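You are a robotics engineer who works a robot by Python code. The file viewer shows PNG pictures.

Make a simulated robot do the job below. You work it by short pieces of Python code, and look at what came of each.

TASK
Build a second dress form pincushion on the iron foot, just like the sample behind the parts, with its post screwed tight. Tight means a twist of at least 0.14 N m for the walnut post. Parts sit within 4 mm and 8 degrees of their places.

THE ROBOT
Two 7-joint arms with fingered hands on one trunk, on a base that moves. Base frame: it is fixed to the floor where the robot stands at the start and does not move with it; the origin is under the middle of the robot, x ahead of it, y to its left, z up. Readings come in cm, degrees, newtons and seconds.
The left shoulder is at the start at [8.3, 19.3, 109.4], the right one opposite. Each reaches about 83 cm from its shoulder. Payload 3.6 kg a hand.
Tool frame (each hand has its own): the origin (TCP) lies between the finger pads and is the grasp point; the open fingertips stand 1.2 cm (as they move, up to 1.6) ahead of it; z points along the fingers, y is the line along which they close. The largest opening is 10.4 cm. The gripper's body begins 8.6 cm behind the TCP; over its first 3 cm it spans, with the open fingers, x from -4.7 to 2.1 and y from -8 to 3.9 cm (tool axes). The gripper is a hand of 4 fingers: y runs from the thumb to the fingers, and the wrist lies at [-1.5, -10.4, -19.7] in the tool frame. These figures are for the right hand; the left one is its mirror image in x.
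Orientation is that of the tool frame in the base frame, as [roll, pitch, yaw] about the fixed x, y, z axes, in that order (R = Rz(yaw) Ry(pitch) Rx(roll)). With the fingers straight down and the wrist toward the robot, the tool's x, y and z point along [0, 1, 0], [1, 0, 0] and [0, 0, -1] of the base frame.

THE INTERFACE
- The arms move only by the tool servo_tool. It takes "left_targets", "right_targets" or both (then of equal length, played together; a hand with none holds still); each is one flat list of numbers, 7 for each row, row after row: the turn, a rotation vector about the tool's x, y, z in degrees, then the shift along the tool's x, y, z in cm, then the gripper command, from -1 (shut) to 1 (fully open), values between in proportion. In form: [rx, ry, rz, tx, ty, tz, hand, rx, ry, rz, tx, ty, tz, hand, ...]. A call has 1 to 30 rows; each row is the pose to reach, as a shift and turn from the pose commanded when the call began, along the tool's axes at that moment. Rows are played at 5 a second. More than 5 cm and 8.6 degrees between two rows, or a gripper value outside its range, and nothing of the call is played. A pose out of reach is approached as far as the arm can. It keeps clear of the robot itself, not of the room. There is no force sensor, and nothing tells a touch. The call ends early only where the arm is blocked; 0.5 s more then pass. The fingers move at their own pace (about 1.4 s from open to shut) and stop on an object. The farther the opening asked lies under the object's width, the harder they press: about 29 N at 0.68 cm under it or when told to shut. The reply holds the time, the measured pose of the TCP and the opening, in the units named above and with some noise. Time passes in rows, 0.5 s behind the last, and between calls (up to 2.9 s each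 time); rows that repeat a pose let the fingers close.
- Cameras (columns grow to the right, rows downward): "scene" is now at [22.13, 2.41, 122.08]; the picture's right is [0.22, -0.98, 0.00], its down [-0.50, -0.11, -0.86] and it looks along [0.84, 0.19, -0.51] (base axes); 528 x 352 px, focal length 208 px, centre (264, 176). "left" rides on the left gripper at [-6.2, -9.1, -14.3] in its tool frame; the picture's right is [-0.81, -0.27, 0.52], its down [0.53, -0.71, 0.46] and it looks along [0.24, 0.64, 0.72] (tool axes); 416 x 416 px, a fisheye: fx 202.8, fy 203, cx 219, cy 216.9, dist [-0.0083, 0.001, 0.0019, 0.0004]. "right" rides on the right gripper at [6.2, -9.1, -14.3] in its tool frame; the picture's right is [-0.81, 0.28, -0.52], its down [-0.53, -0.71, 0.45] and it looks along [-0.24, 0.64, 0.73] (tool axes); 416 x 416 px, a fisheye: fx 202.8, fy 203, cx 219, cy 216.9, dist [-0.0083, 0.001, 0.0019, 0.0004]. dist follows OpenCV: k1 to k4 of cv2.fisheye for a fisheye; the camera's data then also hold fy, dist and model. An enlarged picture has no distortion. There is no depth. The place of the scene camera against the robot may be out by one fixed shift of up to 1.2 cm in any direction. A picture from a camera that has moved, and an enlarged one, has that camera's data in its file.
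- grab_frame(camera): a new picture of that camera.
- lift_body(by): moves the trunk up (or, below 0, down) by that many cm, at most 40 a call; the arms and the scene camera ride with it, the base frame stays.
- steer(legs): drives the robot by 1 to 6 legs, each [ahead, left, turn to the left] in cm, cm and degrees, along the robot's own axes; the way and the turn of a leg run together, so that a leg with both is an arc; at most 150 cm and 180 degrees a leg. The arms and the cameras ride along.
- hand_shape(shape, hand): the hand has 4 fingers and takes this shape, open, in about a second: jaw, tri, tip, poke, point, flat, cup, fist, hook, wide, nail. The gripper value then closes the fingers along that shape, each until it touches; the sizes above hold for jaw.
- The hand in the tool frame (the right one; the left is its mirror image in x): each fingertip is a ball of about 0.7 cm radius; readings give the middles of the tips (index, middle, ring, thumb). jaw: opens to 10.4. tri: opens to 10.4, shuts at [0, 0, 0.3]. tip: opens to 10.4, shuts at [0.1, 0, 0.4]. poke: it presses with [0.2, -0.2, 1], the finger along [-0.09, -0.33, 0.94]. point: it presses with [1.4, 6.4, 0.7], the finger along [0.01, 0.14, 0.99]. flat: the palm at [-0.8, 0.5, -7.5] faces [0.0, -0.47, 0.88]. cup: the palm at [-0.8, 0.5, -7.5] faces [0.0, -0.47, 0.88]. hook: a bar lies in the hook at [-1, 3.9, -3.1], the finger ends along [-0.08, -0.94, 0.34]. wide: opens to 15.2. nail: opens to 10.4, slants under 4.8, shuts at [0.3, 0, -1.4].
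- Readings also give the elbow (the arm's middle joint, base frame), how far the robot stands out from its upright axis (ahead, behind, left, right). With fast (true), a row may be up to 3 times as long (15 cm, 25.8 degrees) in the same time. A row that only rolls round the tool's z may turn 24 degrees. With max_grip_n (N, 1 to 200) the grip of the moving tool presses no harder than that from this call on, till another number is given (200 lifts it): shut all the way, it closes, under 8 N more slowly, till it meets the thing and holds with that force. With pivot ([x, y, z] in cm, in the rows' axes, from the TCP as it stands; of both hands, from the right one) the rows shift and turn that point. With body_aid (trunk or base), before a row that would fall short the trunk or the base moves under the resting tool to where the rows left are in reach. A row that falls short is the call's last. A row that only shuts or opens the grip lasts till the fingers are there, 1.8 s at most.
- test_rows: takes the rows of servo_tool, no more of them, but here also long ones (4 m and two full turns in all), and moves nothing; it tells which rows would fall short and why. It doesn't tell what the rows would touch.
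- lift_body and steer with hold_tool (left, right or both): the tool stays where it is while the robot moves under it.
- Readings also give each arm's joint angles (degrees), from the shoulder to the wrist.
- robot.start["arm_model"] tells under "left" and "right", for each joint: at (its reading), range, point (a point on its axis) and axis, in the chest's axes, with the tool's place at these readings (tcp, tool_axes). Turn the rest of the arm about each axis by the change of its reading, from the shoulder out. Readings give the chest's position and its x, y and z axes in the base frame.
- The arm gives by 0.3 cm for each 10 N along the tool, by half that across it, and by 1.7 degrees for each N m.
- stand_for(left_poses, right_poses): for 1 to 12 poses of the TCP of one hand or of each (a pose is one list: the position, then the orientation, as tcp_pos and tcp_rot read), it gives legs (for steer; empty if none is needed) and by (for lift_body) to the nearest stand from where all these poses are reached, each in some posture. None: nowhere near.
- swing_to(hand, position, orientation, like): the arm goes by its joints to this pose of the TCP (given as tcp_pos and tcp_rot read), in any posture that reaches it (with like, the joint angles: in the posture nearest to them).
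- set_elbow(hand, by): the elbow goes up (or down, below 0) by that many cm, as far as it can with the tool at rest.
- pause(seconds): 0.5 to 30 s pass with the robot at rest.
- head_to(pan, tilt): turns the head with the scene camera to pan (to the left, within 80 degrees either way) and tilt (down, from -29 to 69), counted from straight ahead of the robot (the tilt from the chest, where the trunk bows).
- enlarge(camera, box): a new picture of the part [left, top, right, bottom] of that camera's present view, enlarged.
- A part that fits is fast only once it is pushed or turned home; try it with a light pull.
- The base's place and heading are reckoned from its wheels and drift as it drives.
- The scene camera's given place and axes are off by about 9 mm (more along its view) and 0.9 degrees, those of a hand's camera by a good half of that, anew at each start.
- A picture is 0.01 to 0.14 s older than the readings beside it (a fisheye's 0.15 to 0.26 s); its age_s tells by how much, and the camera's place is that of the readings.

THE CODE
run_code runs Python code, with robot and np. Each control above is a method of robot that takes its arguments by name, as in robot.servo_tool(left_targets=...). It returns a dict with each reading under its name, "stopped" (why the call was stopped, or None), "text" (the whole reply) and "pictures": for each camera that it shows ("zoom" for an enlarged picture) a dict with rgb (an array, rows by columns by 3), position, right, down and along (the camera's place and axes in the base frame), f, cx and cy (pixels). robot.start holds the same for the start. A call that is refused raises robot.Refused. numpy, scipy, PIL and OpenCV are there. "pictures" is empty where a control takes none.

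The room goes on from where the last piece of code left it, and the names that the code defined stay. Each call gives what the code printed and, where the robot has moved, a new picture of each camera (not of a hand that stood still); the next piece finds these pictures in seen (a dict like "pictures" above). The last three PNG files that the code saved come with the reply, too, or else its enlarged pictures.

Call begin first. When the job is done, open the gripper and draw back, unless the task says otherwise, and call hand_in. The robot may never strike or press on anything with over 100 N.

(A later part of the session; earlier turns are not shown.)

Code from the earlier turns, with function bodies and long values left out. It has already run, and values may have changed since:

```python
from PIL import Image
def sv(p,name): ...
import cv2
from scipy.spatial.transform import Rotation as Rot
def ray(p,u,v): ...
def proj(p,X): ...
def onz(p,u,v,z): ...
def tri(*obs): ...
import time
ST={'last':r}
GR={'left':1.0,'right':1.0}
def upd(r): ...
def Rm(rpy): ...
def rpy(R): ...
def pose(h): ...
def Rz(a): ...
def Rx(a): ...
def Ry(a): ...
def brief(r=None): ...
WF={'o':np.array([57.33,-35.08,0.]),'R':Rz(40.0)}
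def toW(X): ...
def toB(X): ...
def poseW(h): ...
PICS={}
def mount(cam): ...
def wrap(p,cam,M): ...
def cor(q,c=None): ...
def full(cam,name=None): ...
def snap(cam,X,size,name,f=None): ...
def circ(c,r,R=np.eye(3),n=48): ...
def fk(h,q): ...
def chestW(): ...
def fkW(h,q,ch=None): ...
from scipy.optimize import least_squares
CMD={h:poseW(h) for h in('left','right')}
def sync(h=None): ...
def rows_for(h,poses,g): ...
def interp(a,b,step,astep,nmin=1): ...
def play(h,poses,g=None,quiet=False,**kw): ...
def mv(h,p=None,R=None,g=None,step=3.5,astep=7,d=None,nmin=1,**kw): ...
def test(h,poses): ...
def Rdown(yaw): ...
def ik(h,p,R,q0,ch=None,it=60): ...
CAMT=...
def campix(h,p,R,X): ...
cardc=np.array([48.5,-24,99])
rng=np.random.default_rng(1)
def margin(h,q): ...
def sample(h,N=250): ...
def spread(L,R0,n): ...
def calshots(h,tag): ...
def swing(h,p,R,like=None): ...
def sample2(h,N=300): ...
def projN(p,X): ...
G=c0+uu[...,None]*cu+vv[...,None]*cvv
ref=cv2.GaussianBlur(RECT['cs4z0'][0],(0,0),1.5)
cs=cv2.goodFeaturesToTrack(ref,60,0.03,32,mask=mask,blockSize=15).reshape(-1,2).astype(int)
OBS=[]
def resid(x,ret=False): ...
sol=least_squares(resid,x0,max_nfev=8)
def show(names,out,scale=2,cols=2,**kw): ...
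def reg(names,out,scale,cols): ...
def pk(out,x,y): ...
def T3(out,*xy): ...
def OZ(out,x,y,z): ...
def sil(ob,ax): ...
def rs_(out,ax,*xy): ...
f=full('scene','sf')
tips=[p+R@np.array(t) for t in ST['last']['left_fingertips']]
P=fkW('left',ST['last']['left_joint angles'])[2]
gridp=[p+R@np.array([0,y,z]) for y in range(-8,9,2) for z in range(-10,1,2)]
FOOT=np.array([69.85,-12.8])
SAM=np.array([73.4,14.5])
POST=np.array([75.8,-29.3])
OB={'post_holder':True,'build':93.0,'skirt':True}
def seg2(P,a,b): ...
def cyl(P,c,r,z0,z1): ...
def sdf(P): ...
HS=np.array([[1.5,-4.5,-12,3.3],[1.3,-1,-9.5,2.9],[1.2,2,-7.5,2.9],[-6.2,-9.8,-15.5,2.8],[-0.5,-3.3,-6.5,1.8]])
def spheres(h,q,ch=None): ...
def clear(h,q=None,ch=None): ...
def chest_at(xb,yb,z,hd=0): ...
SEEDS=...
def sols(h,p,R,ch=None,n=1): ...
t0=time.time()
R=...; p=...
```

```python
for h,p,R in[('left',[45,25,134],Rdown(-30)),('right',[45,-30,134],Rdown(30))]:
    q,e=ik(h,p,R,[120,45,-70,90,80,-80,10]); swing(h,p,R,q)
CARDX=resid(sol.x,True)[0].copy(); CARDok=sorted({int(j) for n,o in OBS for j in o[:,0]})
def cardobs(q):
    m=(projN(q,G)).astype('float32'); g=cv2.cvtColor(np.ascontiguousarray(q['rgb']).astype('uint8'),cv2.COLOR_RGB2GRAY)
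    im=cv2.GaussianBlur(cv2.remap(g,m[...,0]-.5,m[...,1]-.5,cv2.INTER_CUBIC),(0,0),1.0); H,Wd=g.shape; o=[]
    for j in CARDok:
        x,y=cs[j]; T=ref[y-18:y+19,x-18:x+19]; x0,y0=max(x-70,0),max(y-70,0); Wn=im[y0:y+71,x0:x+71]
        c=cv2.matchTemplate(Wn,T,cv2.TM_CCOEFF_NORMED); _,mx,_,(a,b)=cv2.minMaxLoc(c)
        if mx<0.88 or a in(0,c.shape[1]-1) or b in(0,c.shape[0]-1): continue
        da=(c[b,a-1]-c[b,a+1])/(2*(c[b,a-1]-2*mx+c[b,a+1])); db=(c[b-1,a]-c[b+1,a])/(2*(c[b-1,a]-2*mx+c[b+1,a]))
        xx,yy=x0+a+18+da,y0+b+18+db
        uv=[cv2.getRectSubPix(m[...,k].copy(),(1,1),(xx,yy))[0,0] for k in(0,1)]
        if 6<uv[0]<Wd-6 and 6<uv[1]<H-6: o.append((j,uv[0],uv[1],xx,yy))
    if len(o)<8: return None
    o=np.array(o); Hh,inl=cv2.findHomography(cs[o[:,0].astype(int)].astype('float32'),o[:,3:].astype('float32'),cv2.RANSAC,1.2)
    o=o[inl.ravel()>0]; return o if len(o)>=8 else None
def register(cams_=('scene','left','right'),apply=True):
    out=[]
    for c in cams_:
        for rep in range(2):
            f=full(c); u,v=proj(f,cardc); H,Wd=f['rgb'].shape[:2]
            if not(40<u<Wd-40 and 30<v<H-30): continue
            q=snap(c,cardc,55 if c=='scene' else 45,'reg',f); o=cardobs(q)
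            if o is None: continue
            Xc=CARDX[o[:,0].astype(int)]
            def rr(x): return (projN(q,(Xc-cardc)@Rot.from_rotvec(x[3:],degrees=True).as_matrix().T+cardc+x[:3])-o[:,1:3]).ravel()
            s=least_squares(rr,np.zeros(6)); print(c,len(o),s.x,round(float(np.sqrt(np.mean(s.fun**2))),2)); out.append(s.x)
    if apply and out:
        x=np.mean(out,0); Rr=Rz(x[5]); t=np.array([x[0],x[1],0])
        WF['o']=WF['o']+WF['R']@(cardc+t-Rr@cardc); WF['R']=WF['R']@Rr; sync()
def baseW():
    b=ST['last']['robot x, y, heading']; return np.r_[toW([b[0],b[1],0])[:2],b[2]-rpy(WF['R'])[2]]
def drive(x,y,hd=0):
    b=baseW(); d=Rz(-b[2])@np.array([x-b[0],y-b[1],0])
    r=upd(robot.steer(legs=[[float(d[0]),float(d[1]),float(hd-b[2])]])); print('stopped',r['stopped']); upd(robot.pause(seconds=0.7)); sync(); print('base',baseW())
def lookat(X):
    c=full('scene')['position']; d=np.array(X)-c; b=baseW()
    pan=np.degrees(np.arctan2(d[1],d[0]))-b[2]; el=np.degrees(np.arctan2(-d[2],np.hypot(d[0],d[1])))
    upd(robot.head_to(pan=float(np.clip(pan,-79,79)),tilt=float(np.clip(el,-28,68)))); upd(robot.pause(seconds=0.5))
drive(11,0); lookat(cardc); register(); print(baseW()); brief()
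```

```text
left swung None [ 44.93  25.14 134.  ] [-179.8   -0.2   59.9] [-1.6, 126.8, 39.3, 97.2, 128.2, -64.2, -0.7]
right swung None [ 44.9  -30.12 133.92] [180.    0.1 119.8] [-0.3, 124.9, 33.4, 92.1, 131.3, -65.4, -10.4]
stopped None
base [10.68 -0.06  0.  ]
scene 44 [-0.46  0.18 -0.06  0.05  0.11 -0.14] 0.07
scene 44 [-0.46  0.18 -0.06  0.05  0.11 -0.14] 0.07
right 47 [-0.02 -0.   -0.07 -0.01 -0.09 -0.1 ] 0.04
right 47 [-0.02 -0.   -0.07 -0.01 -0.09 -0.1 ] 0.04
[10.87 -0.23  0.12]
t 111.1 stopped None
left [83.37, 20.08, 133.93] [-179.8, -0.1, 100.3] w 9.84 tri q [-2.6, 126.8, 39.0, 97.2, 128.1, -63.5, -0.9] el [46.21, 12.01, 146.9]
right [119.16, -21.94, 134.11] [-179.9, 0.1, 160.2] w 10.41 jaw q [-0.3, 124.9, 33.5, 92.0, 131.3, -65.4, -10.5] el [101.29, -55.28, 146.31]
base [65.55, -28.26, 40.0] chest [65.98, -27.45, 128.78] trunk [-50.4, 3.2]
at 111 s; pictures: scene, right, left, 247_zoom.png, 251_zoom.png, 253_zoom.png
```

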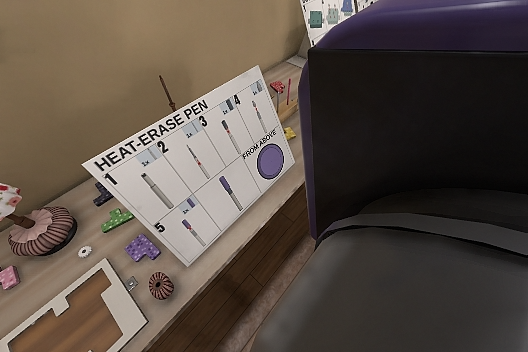

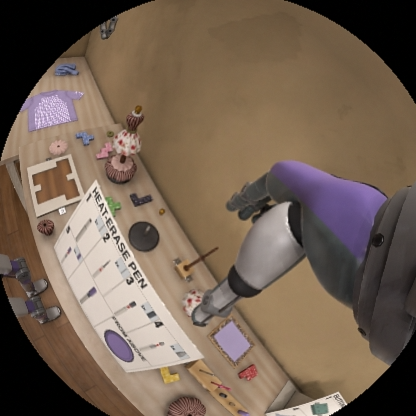

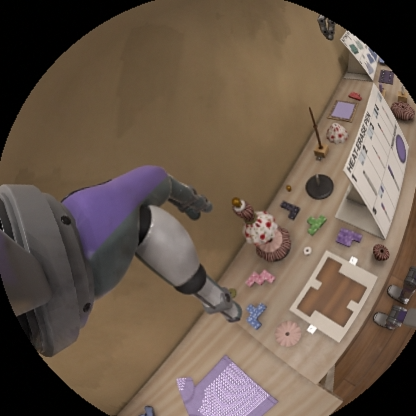

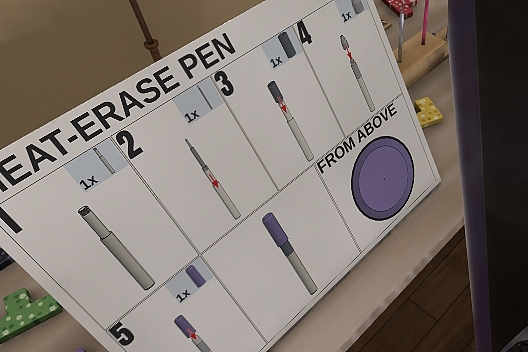

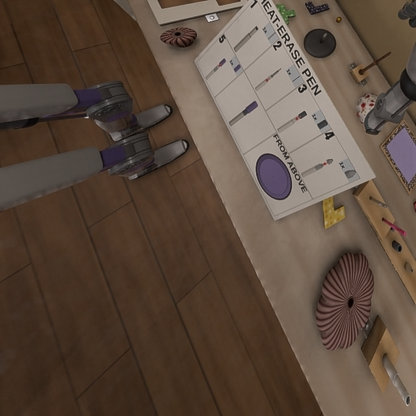

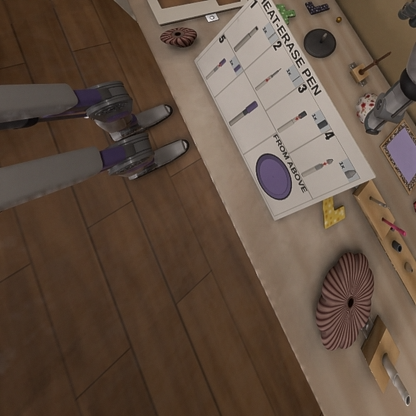

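```python
def register(cams_=('left','right'),apply=True,reps=3,verbose=True):
    out=[]
    for rep in range(reps):
        upd(robot.pause(seconds=0.5))
        for c in cams_:
            f=full(c); u,v=proj(f,cardc); H,Wd=f['rgb'].shape[:2]
            if not(35<u<Wd-35 and 30<v<H-30): continue
            q=snap(c,cardc,55 if c=='scene' else 40,'reg',f); o=cardobs(q)
            if o is None: continue
            Xc=CARDX[o[:,0].astype(int)]
            def rr(x): return (projN(q,(Xc-cardc)@Rot.from_rotvec(x[3:],degrees=True).as_matrix().T+cardc+x[:3])-o[:,1:3]).ravel()
            s=least_squares(rr,np.zeros(6)); out.append(s.x)
            if verbose: print(c,len(o),s.x,round(float(np.sqrt(np.mean(s.fun**2))),2))
    if apply and out:
        x=np.mean(out,0); Rr=Rz(x[5]); t=np.array([x[0],x[1],0])
        WF['o']=WF['o']+WF['R']@(cardc+t-Rr@cardc); WF['R']=WF['R']@Rr; sync()
    print('registered',len(out),np.mean(out,0) if out else None)
register(); register(('scene',),False)
def cmv(h,p=None,R=None,d=None,minc=2.0,seg=8,**kw):
    """move in pieces, checking predicted and real arm clearance"""
    p=CMD[h][0] if p is None else np.array(p,float); R=CMD[h][1] if R is None else R
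    if d is not None: p=p+np.array(d,float)
    for pp,RR in interp(CMD[h],(p,R),seg,seg*3):
        q,e=ik(h,pp,RR,ST['last'][h+'_joint angles']); c=clear(h,q)
        if c[0]<minc and c[0]<clear(h)[0]: print('!! would be too near',c,'at',pp); return False
        if not mv(h,pp,RR,quiet=True,**kw): return False
        e=poseW(h)[0]-pp; ea=np.degrees(Rot.from_matrix(poseW(h)[1]@RR.T).as_rotvec())
        if np.linalg.norm(ea)>2.5: print('!! short',e,ea,ST['last'][h+'_joint angles']); sync(h); return False
    print(h,'at',poseW(h)[0],rpy(poseW(h)[1]),'err',e,ea,'w',ST['last'][h+'_gripper_width'],'q',ST['last'][h+'_joint angles'],'clear',clear(h)); return True
print(test('left',[(np.array([76,22,127.]),Rdown(0))]))
```

```text
right 45 [ 0.23 -0.09 -0.06  0.   -0.1   0.03] 0.04
right 45 [ 0.23 -0.09 -0.06  0.   -0.1   0.02] 0.04
right 45 [ 0.23 -0.09 -0.06 -0.   -0.09  0.02] 0.04
registered 3 [ 0.23 -0.09 -0.06  0.   -0.1   0.03]
scene 43 [-0.45  0.18 -0.06  0.04  0.11 -0.04] 0.07
scene 44 [-0.45  0.18 -0.06  0.05  0.12 -0.05] 0.08
scene 44 [-0.45  0.18 -0.06  0.05  0.12 -0.05] 0.08
registered 3 [-0.45  0.18 -0.06  0.04  0.11 -0.05]
left hand would fall short: row 1 (row 1: joint 2 at its end (1 is at the shoulder); short by 1.0 cm and 1.0 degrees; another posture of the arm reaches the last pose; with body_aid the robot looks for a place from which the rows are in reach)
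left fingertips at the last pose, as now bent (base frame): [[106.6, 33.6, 126.8], [105.6, 35.0, 126.7], [99.5, 32.0, 132.6], [97.2, 26.8, 126.9]]
at 114 s; pictures: scene, 269_zoom.png, 272_zoom.png, 275_zoom.png
```

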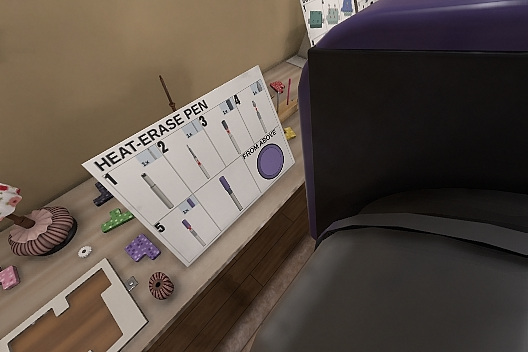

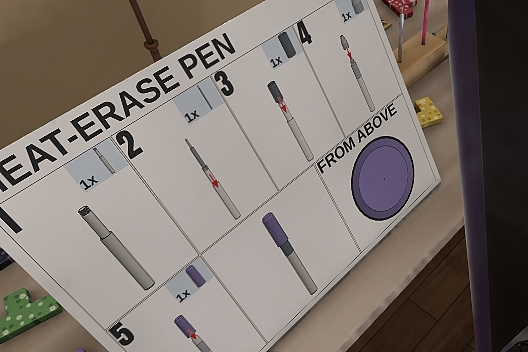

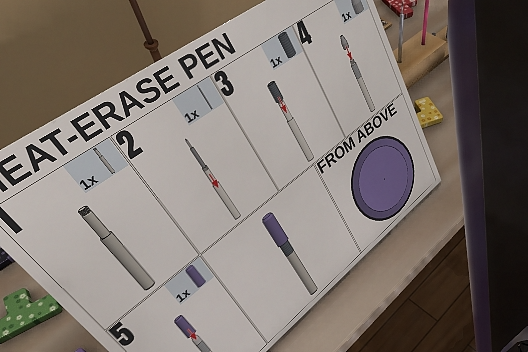

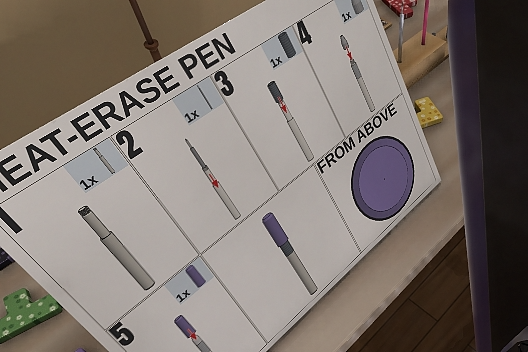

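```python
h='left';p=[66,20,130];R=Rdown(-20)
q,e=ik(h,p,R,[120,35,-70,70,80,-80,10]); print(q,e)
q0=np.array(ST['last'][h+'_joint angles'])
print([(fkW(h,q0+(q-q0)*t)[0].round().tolist(),clear(h,q0+(q-q0)*t)[0]) for t in np.linspace(0,1,7)])
try: swing(h,p,R,q)
except Exception as ex: print(ex)
print(ST['last']['text'][:300])
```

```text
[117.58  44.8  -69.39  83.8   83.7  -85.81  19.45] 0.0004912634395479482
[([55.0, 25.0, 134.0], 24.3), ([53.0, 38.0, 134.0], 27.2), ([52.0, 44.0, 130.0], 28.6), ([55.0, 43.0, 125.0], 25.8), ([59.0, 36.0, 123.0], 20.3), ([64.0, 28.0, 125.0], 15.7), ([66.0, 20.0, 130.0], 13.8)]
left swung None [ 66.01  19.99 130.  ] [-179.9    0.1   70. ] [-19.1, 145.1, 38.1, 83.5, 129.8, -49.9, 7.7]
time: 118.5
left_tcp_pos: [95.11, 22.68, 130.0]
left_tcp_rot: [-179.9, 0.1, 109.9]
left_gripper_width: 9.84
left_shape: tri
left_fingertips: [[-0.74, 5.73, 0.31], [0.87, 5.94, 0.47], [2.51, -0.62, -5.48], [0.02, -5.93, 0.23]]
left_joint angles: [-19.1, 145.1, 38.1, 83.5, 129.8, -49.9, 7.7]
left_elbo
at 119 s; pictures: scene, left
```

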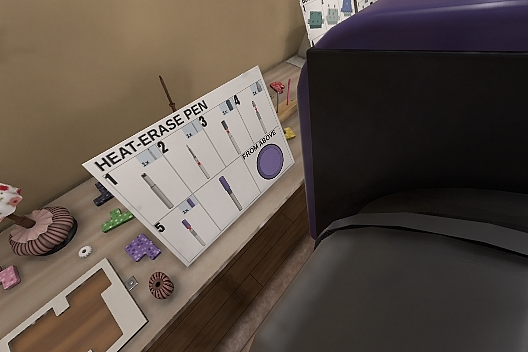

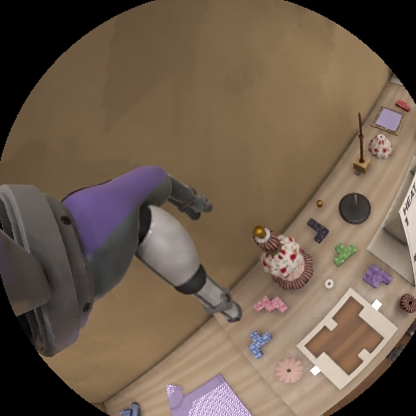

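```python
fl=full('left')
snap('left',[*SAM,111],11,'sT',fl); snap('left',[*SAM,97],22,'sM',fl); snap('left',[56,-15,92],40,'cb',fl); snap('left',[*FOOT,90],14,'ft',fl)
show(['sT','sM','cb','ft'],'o.png',scale=1.5,marks=[[*FOOT,93.04],[*SAM,116.3]])
mv('left',[46,46,131],Rdown(-20))
h='left';p=[48,44,129];R=Rdown(-20)
q,e=ik(h,p,R,[110,70,-70,70,80,-80,10]); print(q,e)
q0=np.array(ST['last'][h+'_joint angles'])
print([(fkW(h,q0+(q-q0)*t)[0].round().tolist(),clear(h,q0+(q-q0)*t)[0]) for t in np.linspace(0,1,7)])
swing(h,p,R,q)
show(['sT','sM','cb','ft'],'o.png',scale=1.5,marks=[[*FOOT,93.04],[*SAM,116.3]])
```

```text
left at [ 46.04  46.02 130.94] [179.9   0.2  69.8] err [ 0.04  0.02 -0.06] [-0.22 -0.03 -0.2 ] w 9.84 q [32.6, 91.7, 23.7, 94.0, 104.3, -95.5, -10.2]
[115.37  88.34 -61.84  97.56 101.62 -92.29  -6.53] 5.128899702516801e-06
[([46.0, 46.0, 131.0], 33.9), ([46.0, 46.0, 130.0], 33.8), ([46.0, 46.0, 130.0], 33.5), ([47.0, 45.0, 130.0], 33.1), ([47.0, 45.0, 129.0], 32.7), ([48.0, 44.0, 129.0], 32.2), ([48.0, 44.0, 129.0], 31.8)]
left swung None [ 48.03  44.01 128.98] [180.    0.2  70. ] [29.3, 93.5, 20.8, 97.3, 105.3, -88.3, -7.6]
at 124 s; pictures: scene, left, o.png
```

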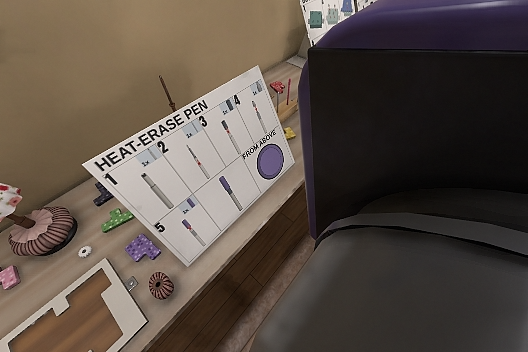

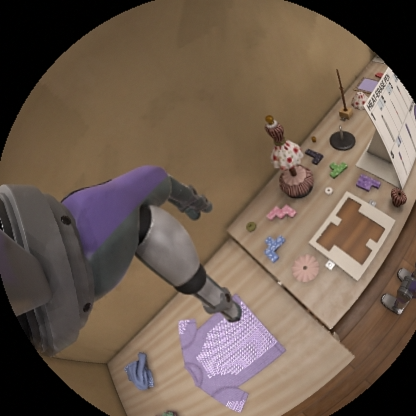

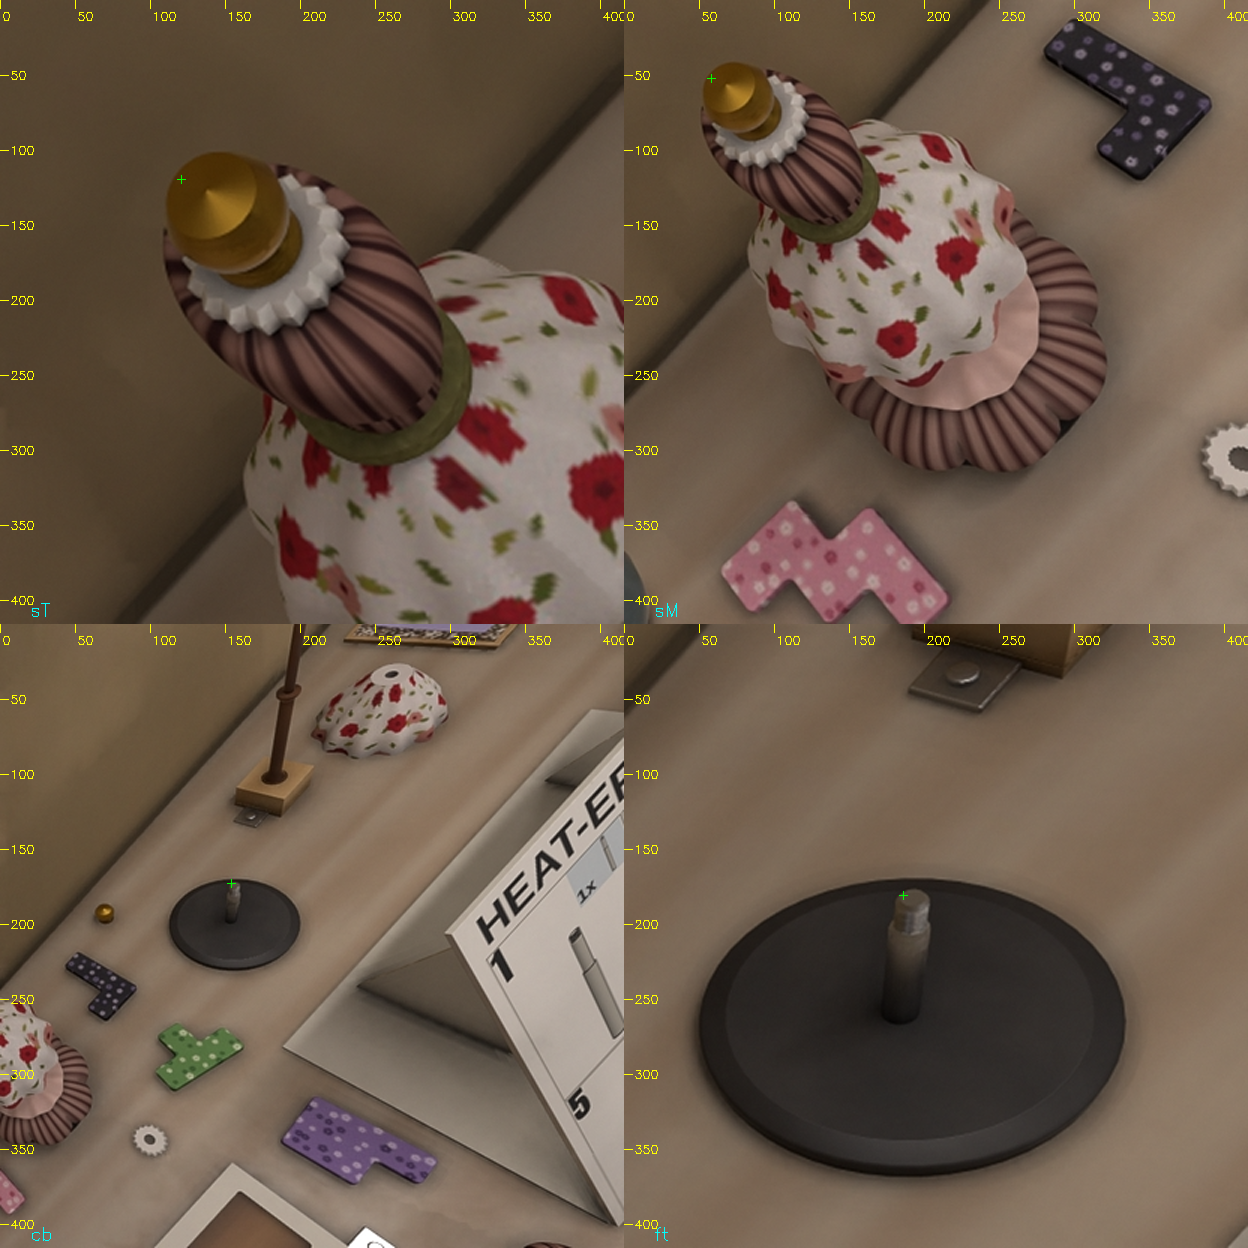

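```python
cmv('left',[52,46,114]); cmv('left',[62,36,116]); print(toW(ST['last']['left_elbow']))
fl=full('left')
snap('left',[*SAM,110],13,'sT2',fl); snap('left',[*SAM,94],22,'sM2',fl); snap('left',[77.5,36.6,85.5],8,'bl',fl); snap('left',[53,35.8,85.5],12,'fr',fl)
show(['sT2','sM2','bl','fr'],'o.png',scale=1.5,marks=[[77.53,36.65,85.83],[53.06,35.81,85.92]])
```

```text
left at [ 51.95  46.06 114.05] [179.8   0.3  70.1] err [-0.05  0.06  0.05] [-0.16 -0.15  0.1 ] w 9.84 q [22.5, 71.4, 20.7, 98.8, 84.6, -85.0, -15.2] clear (27.7, 'hand', 'wall')
left at [ 61.94  35.96 116.06] [180.   -0.1  70.1] err [-0.06 -0.04  0.06] [ 0.28 -0.1   0.1 ] w 9.84 q [66.6, 57.5, -19.7, 93.5, 70.6, -89.1, -2.7] clear (17.8, 'hand', 'wall')
[ 28.88  45.   119.54]
at 128 s; pictures: scene, left, o.png
```

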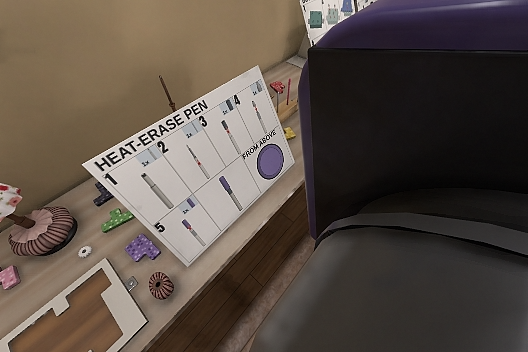

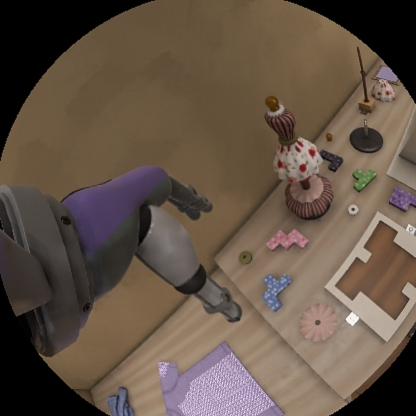

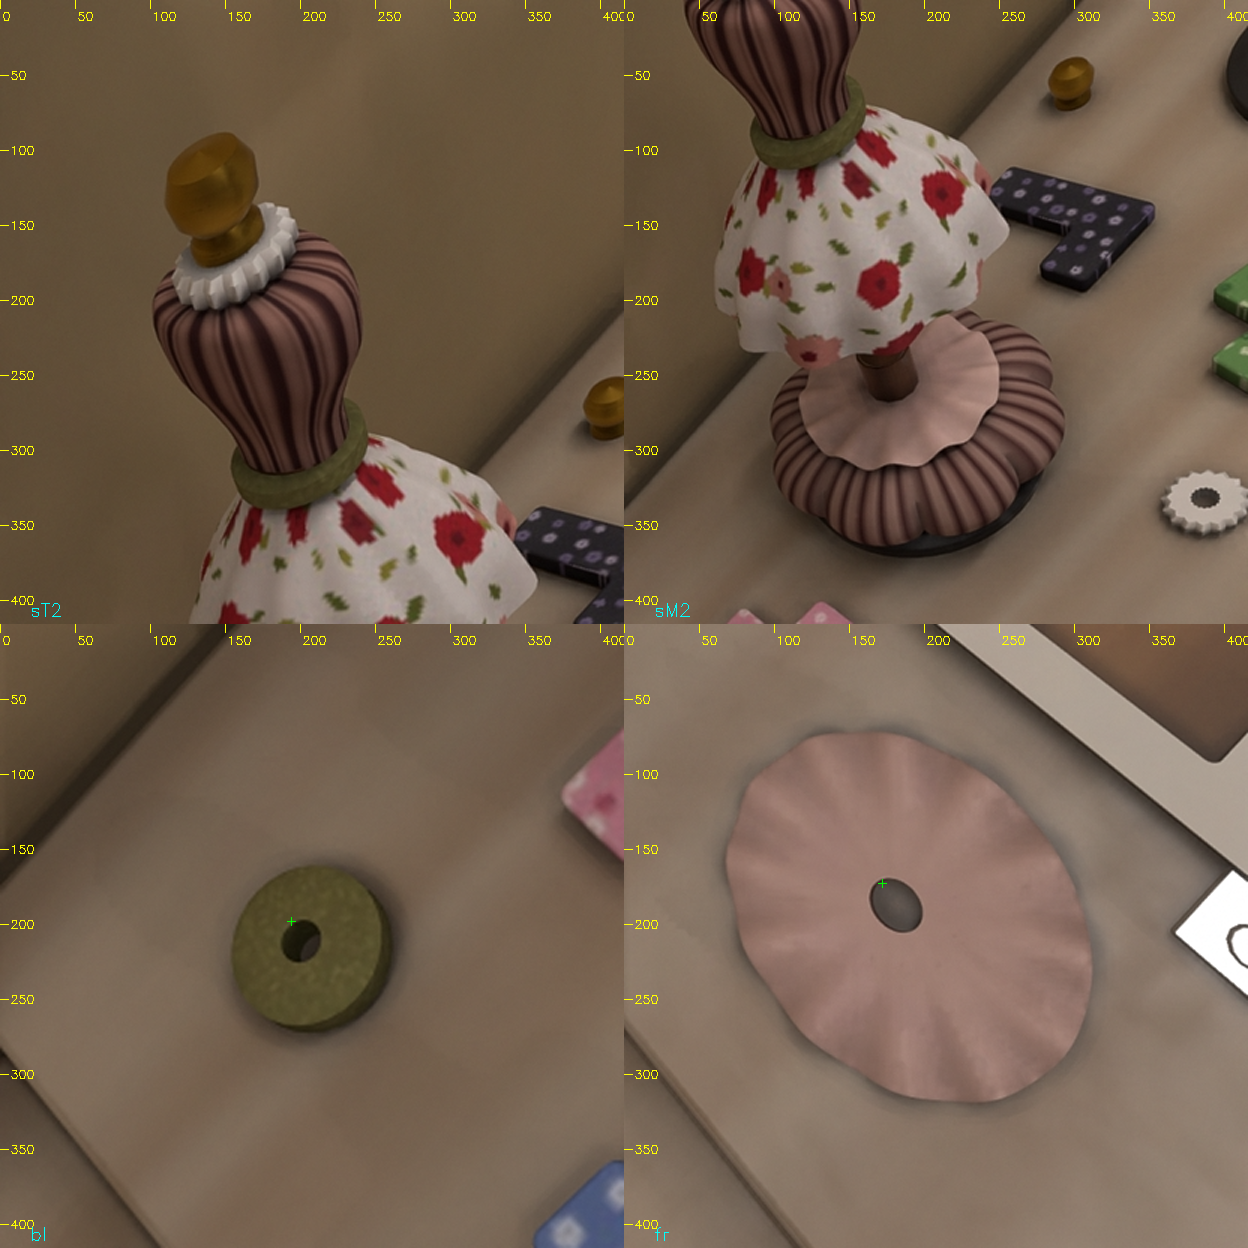

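```python
cmv('left',[42,20,126],Rdown(-45))
for k in range(3):
    mv('right',d=[-6,-3,-1],quiet=True); mv('left',d=[0,-1,0],quiet=True)
    register(('left','right','scene'),False,reps=1)
brief()
Image.fromarray(np.zeros((8,8,3),'uint8')).save('o.png')
```

```text
left at [ 41.87  19.97 125.84] [-179.7   -0.3   44.8] err [-0.13 -0.03 -0.16] [ 0.42 -0.   -0.2 ] w 9.84 q [79.8, 63.2, -17.2, 132.6, 103.6, -99.8, 21.3] clear (30.2, 'hand', 'sample')
left 47 [-0.31 -0.09  0.1  -0.07  0.02  0.07] 0.06
right 45 [-0.11  0.03 -0.07 -0.04 -0.06  0.01] 0.05
scene 44 [-0.45  0.18 -0.06  0.03  0.09 -0.04] 0.08
registered 3 [-0.29  0.04 -0.01 -0.02  0.02  0.01]
left 47 [-0.25  0.05 -0.01  0.05 -0.1   0.04] 0.05
right 45 [-0.28  0.13 -0.07  0.1   0.01  0.02] 0.06
scene 44 [-0.46  0.17 -0.06  0.03  0.09 -0.05] 0.07
registered 3 [-0.33  0.12 -0.04  0.06  0.    0.  ]
left 47 [-0.38  0.09 -0.13  0.07  0.05  0.03] 0.05
right 46 [-0.19 -0.14 -0.   -0.03 -0.08 -0.05] 0.05
scene 44 [-0.44  0.17 -0.06  0.05  0.1  -0.04] 0.06
registered 3 [-0.34  0.04 -0.06  0.03  0.03 -0.02]
t 137.4 stopped None
left [78.64, 4.89, 125.97] [-179.9, -0.1, 84.7] w 9.84 tri q [85.7, 58.4, -23.7, 134.0, 101.4, -100.0, 27.4] el [51.81, 19.87, 125.24]
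right [111.14, -40.41, 131.01] [180.0, 0.1, 160.2] w 10.41 jaw q [39.5, 77.3, 37.5, 113.1, 107.8, -115.3, 1.7] el [102.7, -61.83, 124.6]
base [65.55, -28.26, 40.0] chest [65.9, -27.55, 128.88] trunk [-50.5, 3.1]
at 137 s; pictures: scene, right, left, o.png
```

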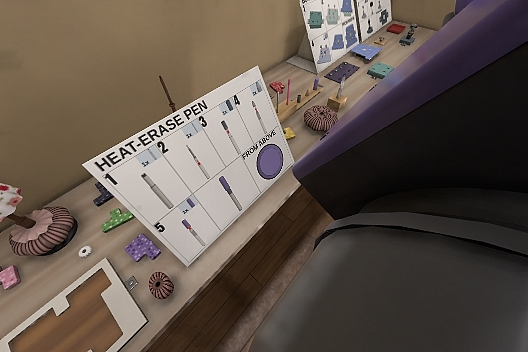

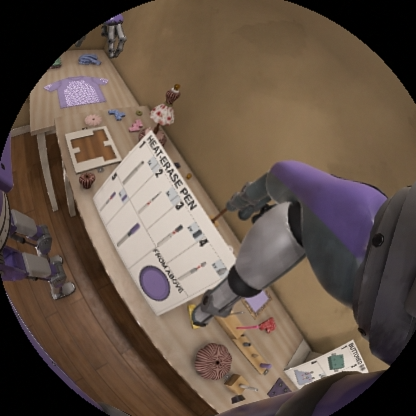

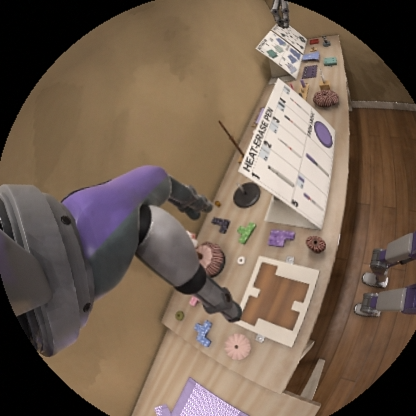

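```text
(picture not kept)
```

```python
register(('left','right','scene'),True,reps=1,verbose=False)
cmv('right',[42,-42,131],Rdown(30)); cmv('left',[48,15,128],Rdown(-45))
drive(9,-62); lookat([48,-45,92]); register(('left','right','scene'),True,reps=1)
upd(robot.hand_shape(shape='wide',hand='left')); GR['left']=1
lookat([45,-67.5,87])
fl,fr,fs=full('left'),full('right'),full('scene')
for c,f in(('left',fl),('right',fr),('scene',fs)): snap(c,[45.1,-67.5,88],26 if c!='scene' else 40,'cu'+c,f)
show(['culeft','curight','cuscene'],'o.png',scale=1.5,marks=[[45.14,-67.5,89.51]],curves=[circ([45.14,-67.5,87.4],6.25)])
brief()
```

```text
registered 3 [-0.34  0.05 -0.06  0.02  0.03 -0.02]
right at [ 42.1  -41.89 131.02] [180.    -0.2  119.91] err [0.1  0.11 0.02] [ 0.17  0.1  -0.09] w 10.41 q [34.6, 83.7, 33.0, 102.9, 106.3, -107.1, -8.6] clear (26.3, 'hand', 'card')
left at [ 48.11  14.94 128.06] [179.9    0.2   45.31] err [ 0.11 -0.06  0.06] [-0.21  0.07  0.31] w 9.84 q [94.2, 50.8, -34.3, 121.7, 94.9, -100.2, 23.6] clear (26.1, 'hand', 'sample')
stopped None
base [  9.05 -60.76  -0.49]
left 42 [ 0.63  0.57 -0.07 -0.09  0.01 -0.45] 0.09
right 43 [ 0.68  0.89  0.14  0.03 -0.14 -0.41] 0.09
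scene 45 [ 1.18  0.87 -0.08 -0.09  0.04 -0.54] 0.1
registered 3 [ 0.83  0.78 -0.   -0.05 -0.03 -0.47]
t 152.4 stopped None
left [122.1, -41.0, 128.05] [179.8, 0.1, 84.5] w 15.15 wide q [94.1, 50.9, -34.2, 122.0, 94.9, -100.1, 23.7] el [94.44, -28.1, 127.13]
right [153.43, -88.91, 130.93] [180.0, -0.2, 159.1] w 10.41 jaw q [34.5, 83.5, 32.9, 103.0, 106.1, -107.0, -8.6] el [139.37, -111.56, 127.31]
base [102.91, -75.99, 39.4] chest [103.49, -75.52, 128.85] trunk [-50.6, 3.0]
at 152 s; pictures: scene, right, left, o.png
```

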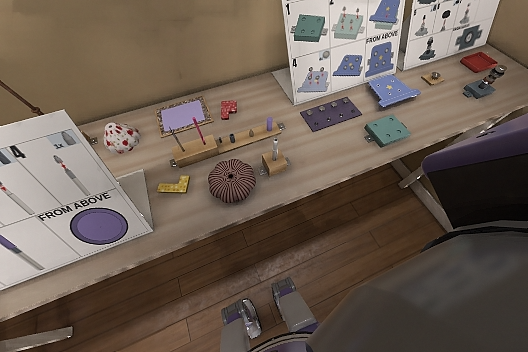

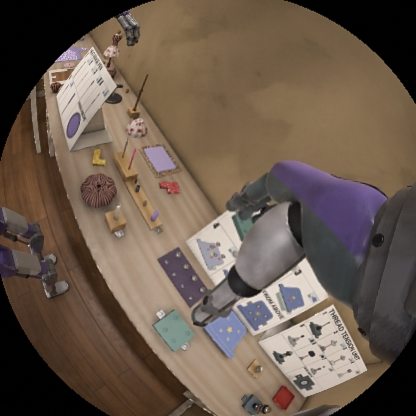

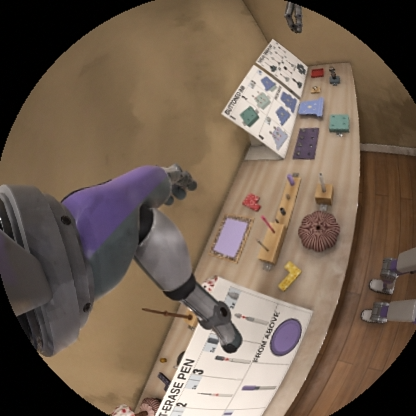

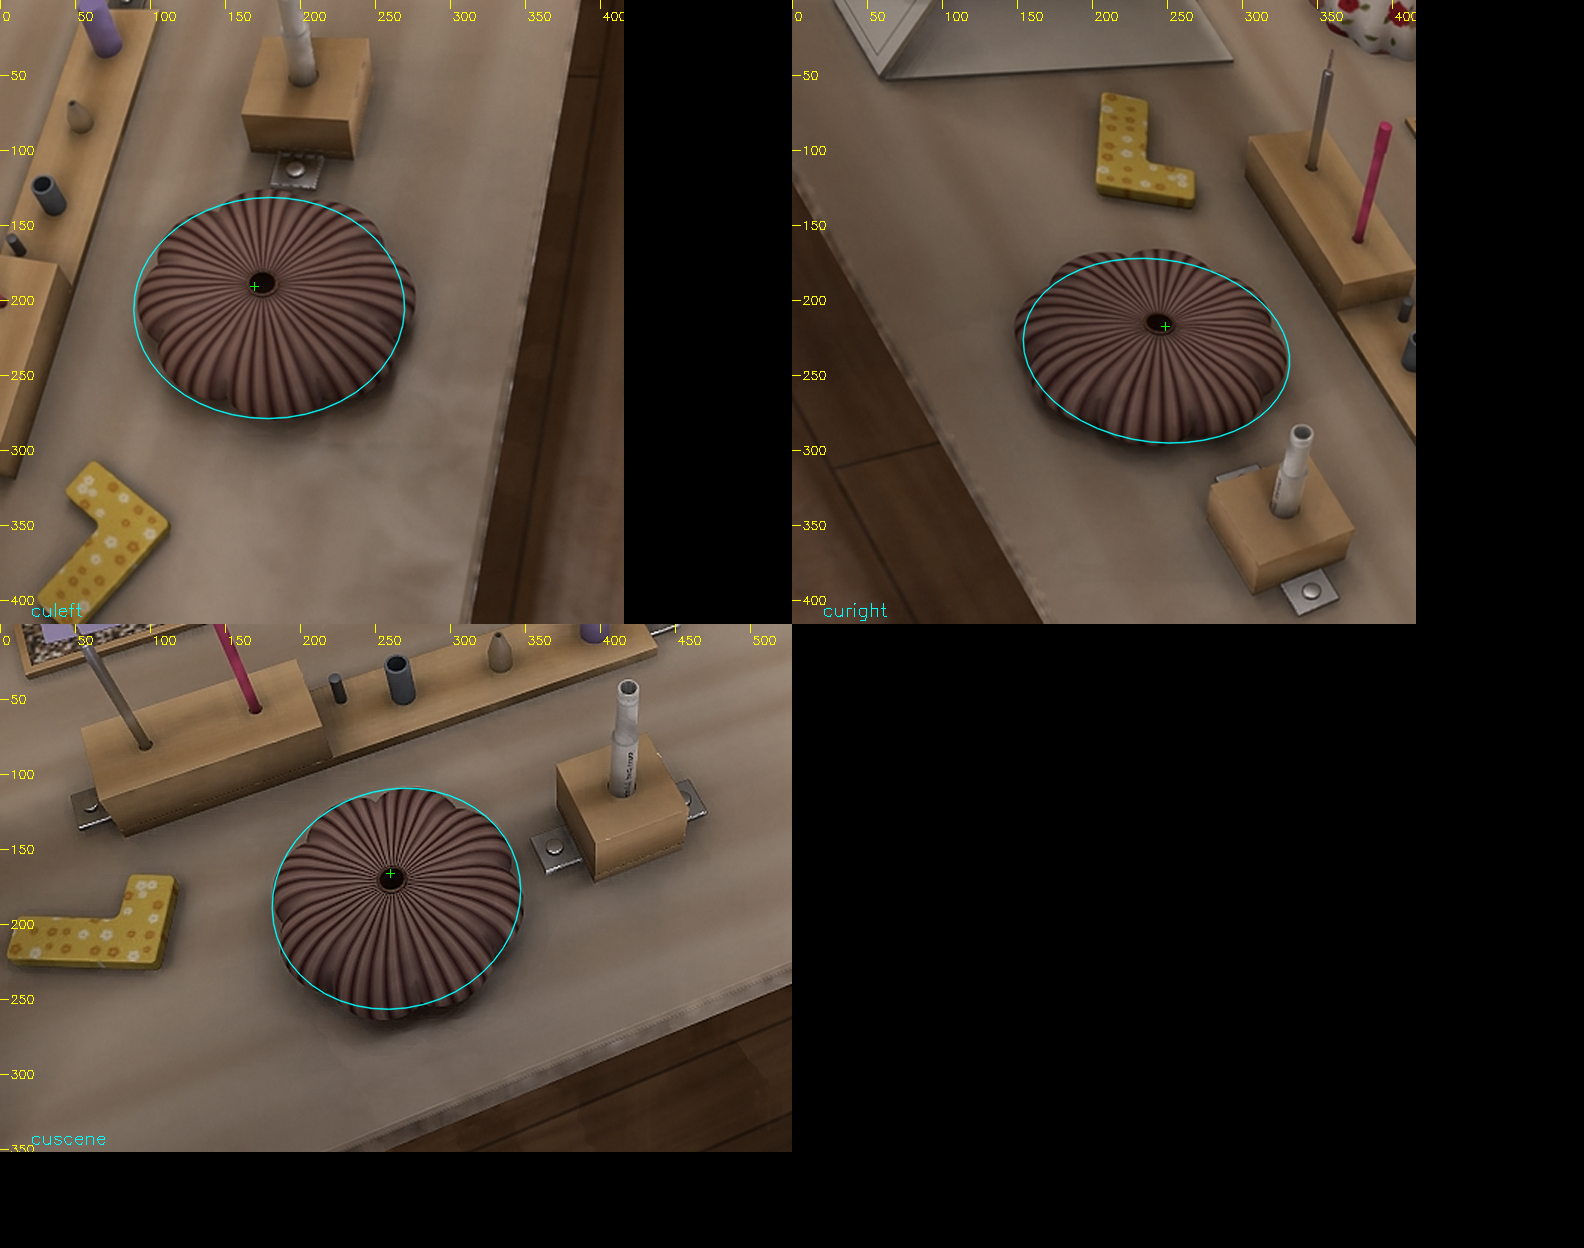

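```python
CU,e=T3('o.png',(262,283),(1159,323),(391,878)); print(CU,e)
print('tray',T3('o.png',(57,264),(1338,284),(321,726)),OZ('o.png',332,757,86),OZ('o.png',125,836,85.2))
print('pink',OZ('o.png',255,709,88.3),'holder',OZ('o.png',556,766,89.2),OZ('o.png',594,840,89.2))
def top(n,c,z,half=8,px=30,ticks=True):
    q=PICS[n]; a=(np.arange(int(2*half*px))+.5)/px-half; V,U=np.meshgrid(-a,-a)  # image up = +X, left = +Y
    Gd=np.stack([c[0]+U,c[1]+V,np.full_like(U,z)],-1); m=(projN(q,Gd)-.5).astype('float32')
    im=cv2.remap(np.ascontiguousarray(q['rgb']).astype('uint8'),m[...,0],m[...,1],cv2.INTER_CUBIC); o=half*px
    if ticks:
        for t in range(0,360,15):
            s,c_=np.sin(np.radians(t)),np.cos(np.radians(t)); cv2.line(im,(int(o-s*o*.88),int(o-c_*o*.88)),(int(o-s*o*.93),int(o-c_*o*.93)),(0,255,255),1)
            if t%45==0: cv2.putText(im,str(t),(int(o-s*o*.96)-10,int(o-c_*o*.96)+4),0,0.4,(255,255,0),1)
        cv2.drawMarker(im,(int(o),int(o)),(0,255,0),cv2.MARKER_CROSS,9,1)
    return im
Image.fromarray(np.vstack([np.hstack([top('sM',SAM-[.3,0],89),top('sM2',SAM-[.3,0],89),top('d',SAM,89)]),np.hstack([top('cuscene',CU,87.8),top('culeft',CU,87.8),top('curight',CU,87.8)])])).save('o.png')
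```

```text
[ 44.75 -67.49  89.86] [0.06 0.08 0.1 ]
tray (array([ 55.19, -67.05,  89.26]), array([0.15, 0.06, 0.09])) [ 55.34 -67.05  86.  ] [ 55.46 -55.19  85.2 ]
pink [ 58.34 -64.09  88.3 ] holder [ 47.84 -77.44  89.2 ] [ 43.03 -77.45  89.2 ]
at 152 s; pictures: o.png
```

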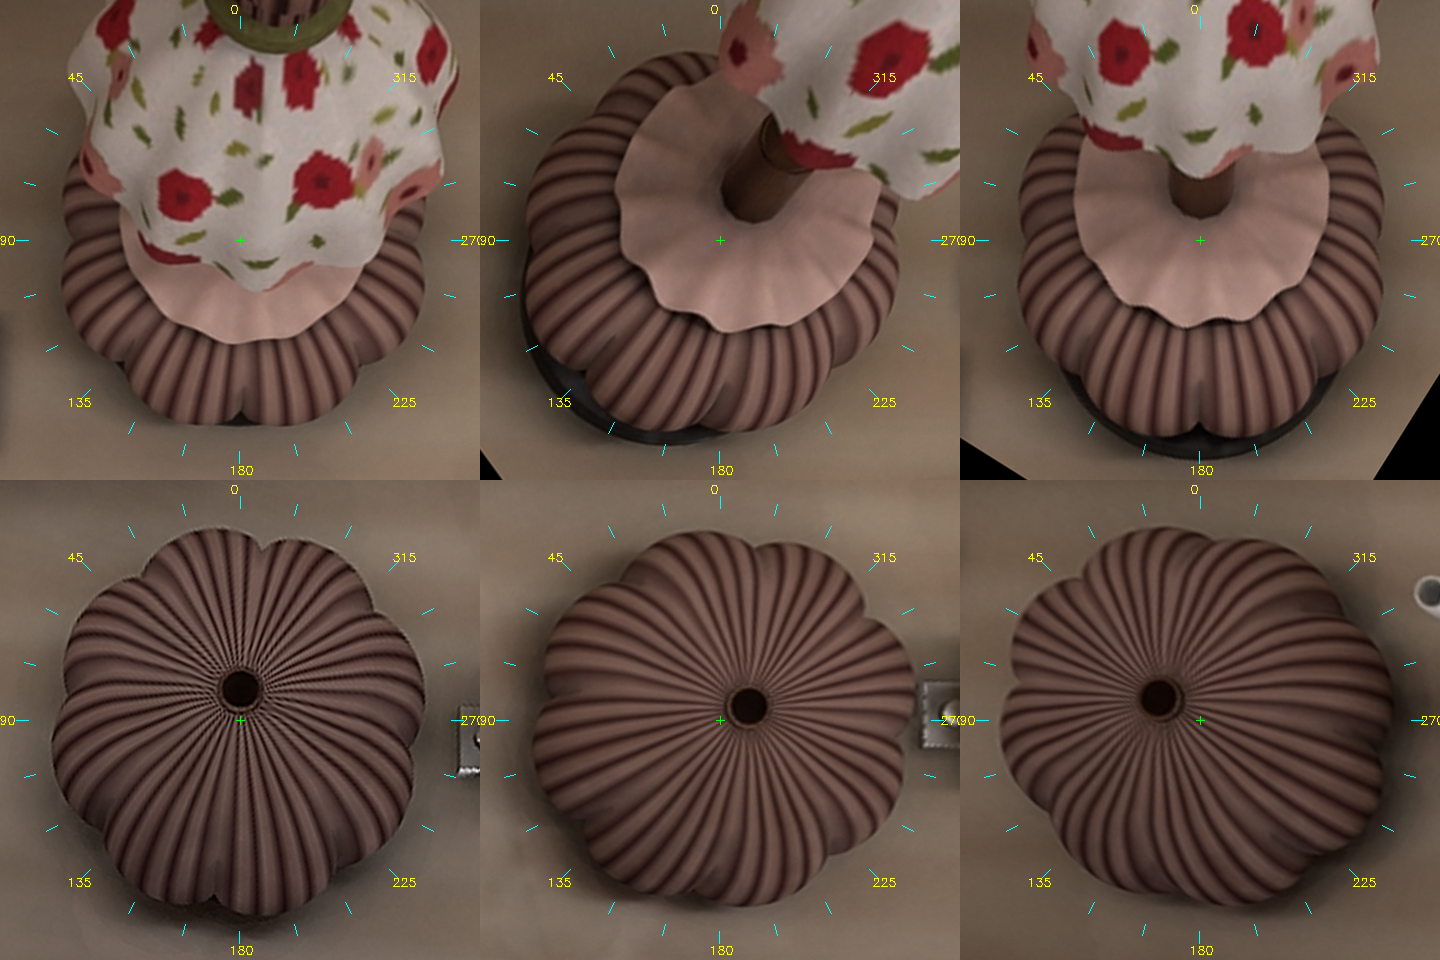

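```python
print(sols('left',[*FOOT,88.0],Rdown(-90),chest_at(11,-20,120))[:2])
cmv('left',[44.75,-67.5,122],Rdown(-53))
cmv('left',[44.75,-67.5,97],Rdown(-53),g=0.92)
p,R=poseW('left'); tips=[p+R@np.array(t) for t in ST['last']['left_fingertips']]; print(ST['last']['left_fingertips'])
fl,fs=full('left'),full('scene')
snap('left',[44.75,-67.5,89],22,'a',fl); snap('scene',[44.75,-67.5,91],40,'b',fs)
show('ab','o.png',scale=1.5,marks=[CU]+[[t[0],t[1],87.3] for t in tips])
```

```text
[((2.8, 'fore', 'card'), 32, array([ 106.,   23., -103.,   53.,  132.,  -60.,  -75.])), ((2.7, 'fore', 'card'), 40, array([102.,  24., -95.,  53., 124., -62., -73.]))]
left at [ 44.84 -67.54 121.85] [-179.7    -0.2    37.28] err [ 0.09 -0.04 -0.15] [0.36 0.02 0.28] w 15.15 q [96.5, 20.1, -54.6, 119.7, 74.3, -94.8, 39.1] clear (14.6, 'upper', 'card')
left at [ 44.73 -67.53  96.91] [-179.7    -0.1    37.18] err [-0.02 -0.03 -0.09] [0.3  0.1  0.18] w 14.52 q [67.8, 28.4, -75.1, 121.3, 40.6, -71.6, 33.8] clear (9.9, 'fore', 'card')
[[-0.55, 7.85, -1.21], [1.11, 8.02, -0.99], [2.7, 8.11, -1.37], [-0.06, -8.04, -1.23]]
at 159 s; pictures: scene, left, o.png
```

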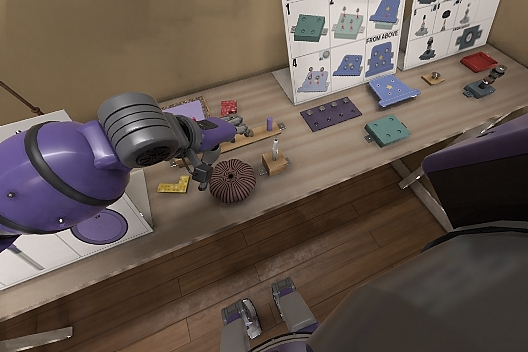

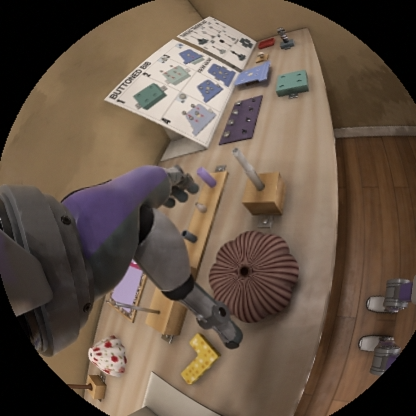

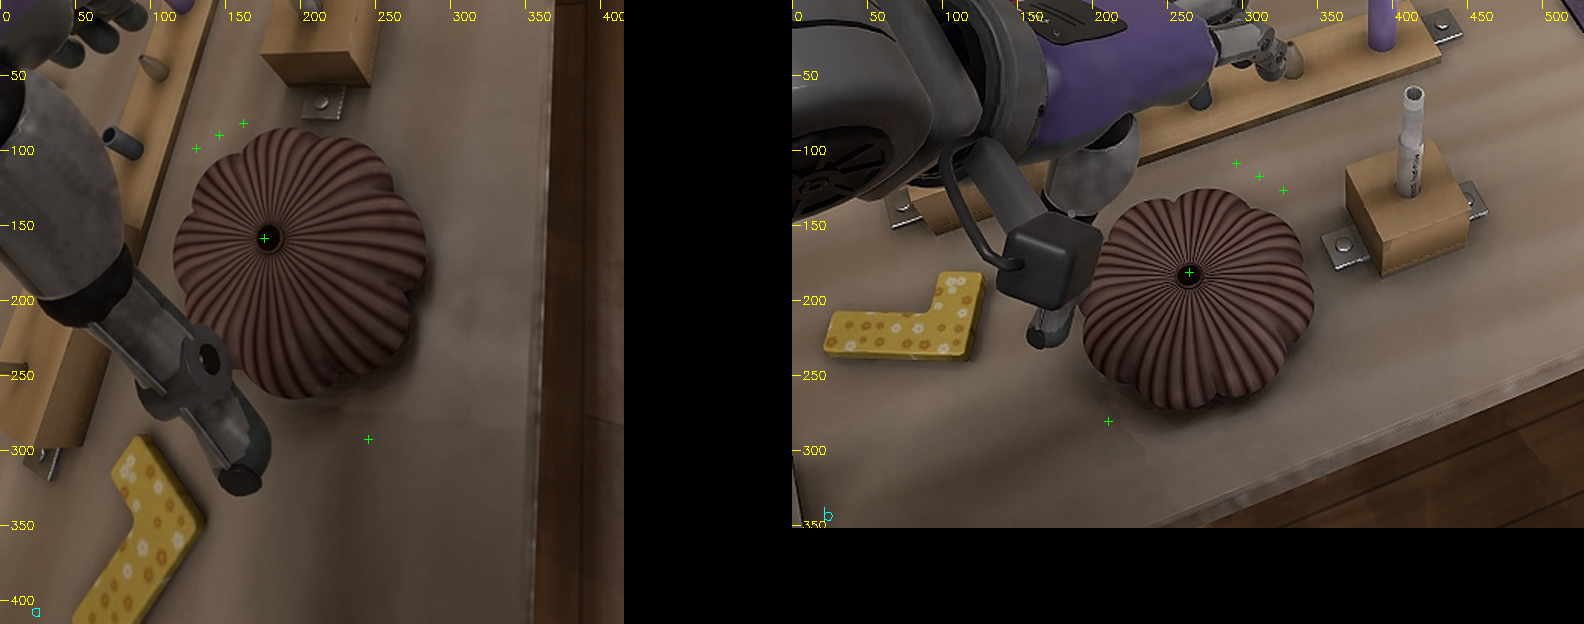

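```python
mv('left',[44.65,-67.5,90],step=2); print(clear('left'))
mv('left',[44.65,-67.5,86.9],step=1)
mv('left',g=0.3,max_grip_n=16,nmin=5); print(ST['last']['left_fingertips'])
fl,fs,fr=full('left'),full('scene'),full('right')
snap('left',[44.75,-67.5,89],18,'a',fl); snap('scene',[44.75,-67.5,89],30,'b',fs); snap('right',[44.75,-67.5,89],22,'c',fr)
show('abc','o.png',scale=1.5,marks=[CU])
```

```text
left at [ 44.68 -67.56  89.9 ] [-179.7    -0.2    37.18] err [ 0.03 -0.06 -0.1 ] [0.36 0.02 0.18] w 14.52 q [60.6, 28.4, -78.6, 114.6, 32.9, -63.1, 31.4]
(8.3, 'fore', 'card')
left at [ 44.59 -67.55  86.95] [-179.7    -0.1    37.18] err [-0.06 -0.05  0.05] [0.3  0.1  0.18] w 14.52 q [57.9, 27.9, -79.8, 110.5, 30.2, -59.0, 30.3]
left at [ 44.62 -67.54  86.98] [-179.8    -0.2    36.98] err [-0.03 -0.04  0.08] [ 0.28 -0.04 -0.02] w 11.5 q [58.0, 28.0, -79.7, 110.8, 30.3, -58.9, 30.1]
[[-0.57, 6.41, -0.09], [1.15, 6.34, 0.21], [2.81, 5.77, -0.03], [-0.14, -6.78, -0.37]]
at 164 s; pictures: scene, left, o.png
```

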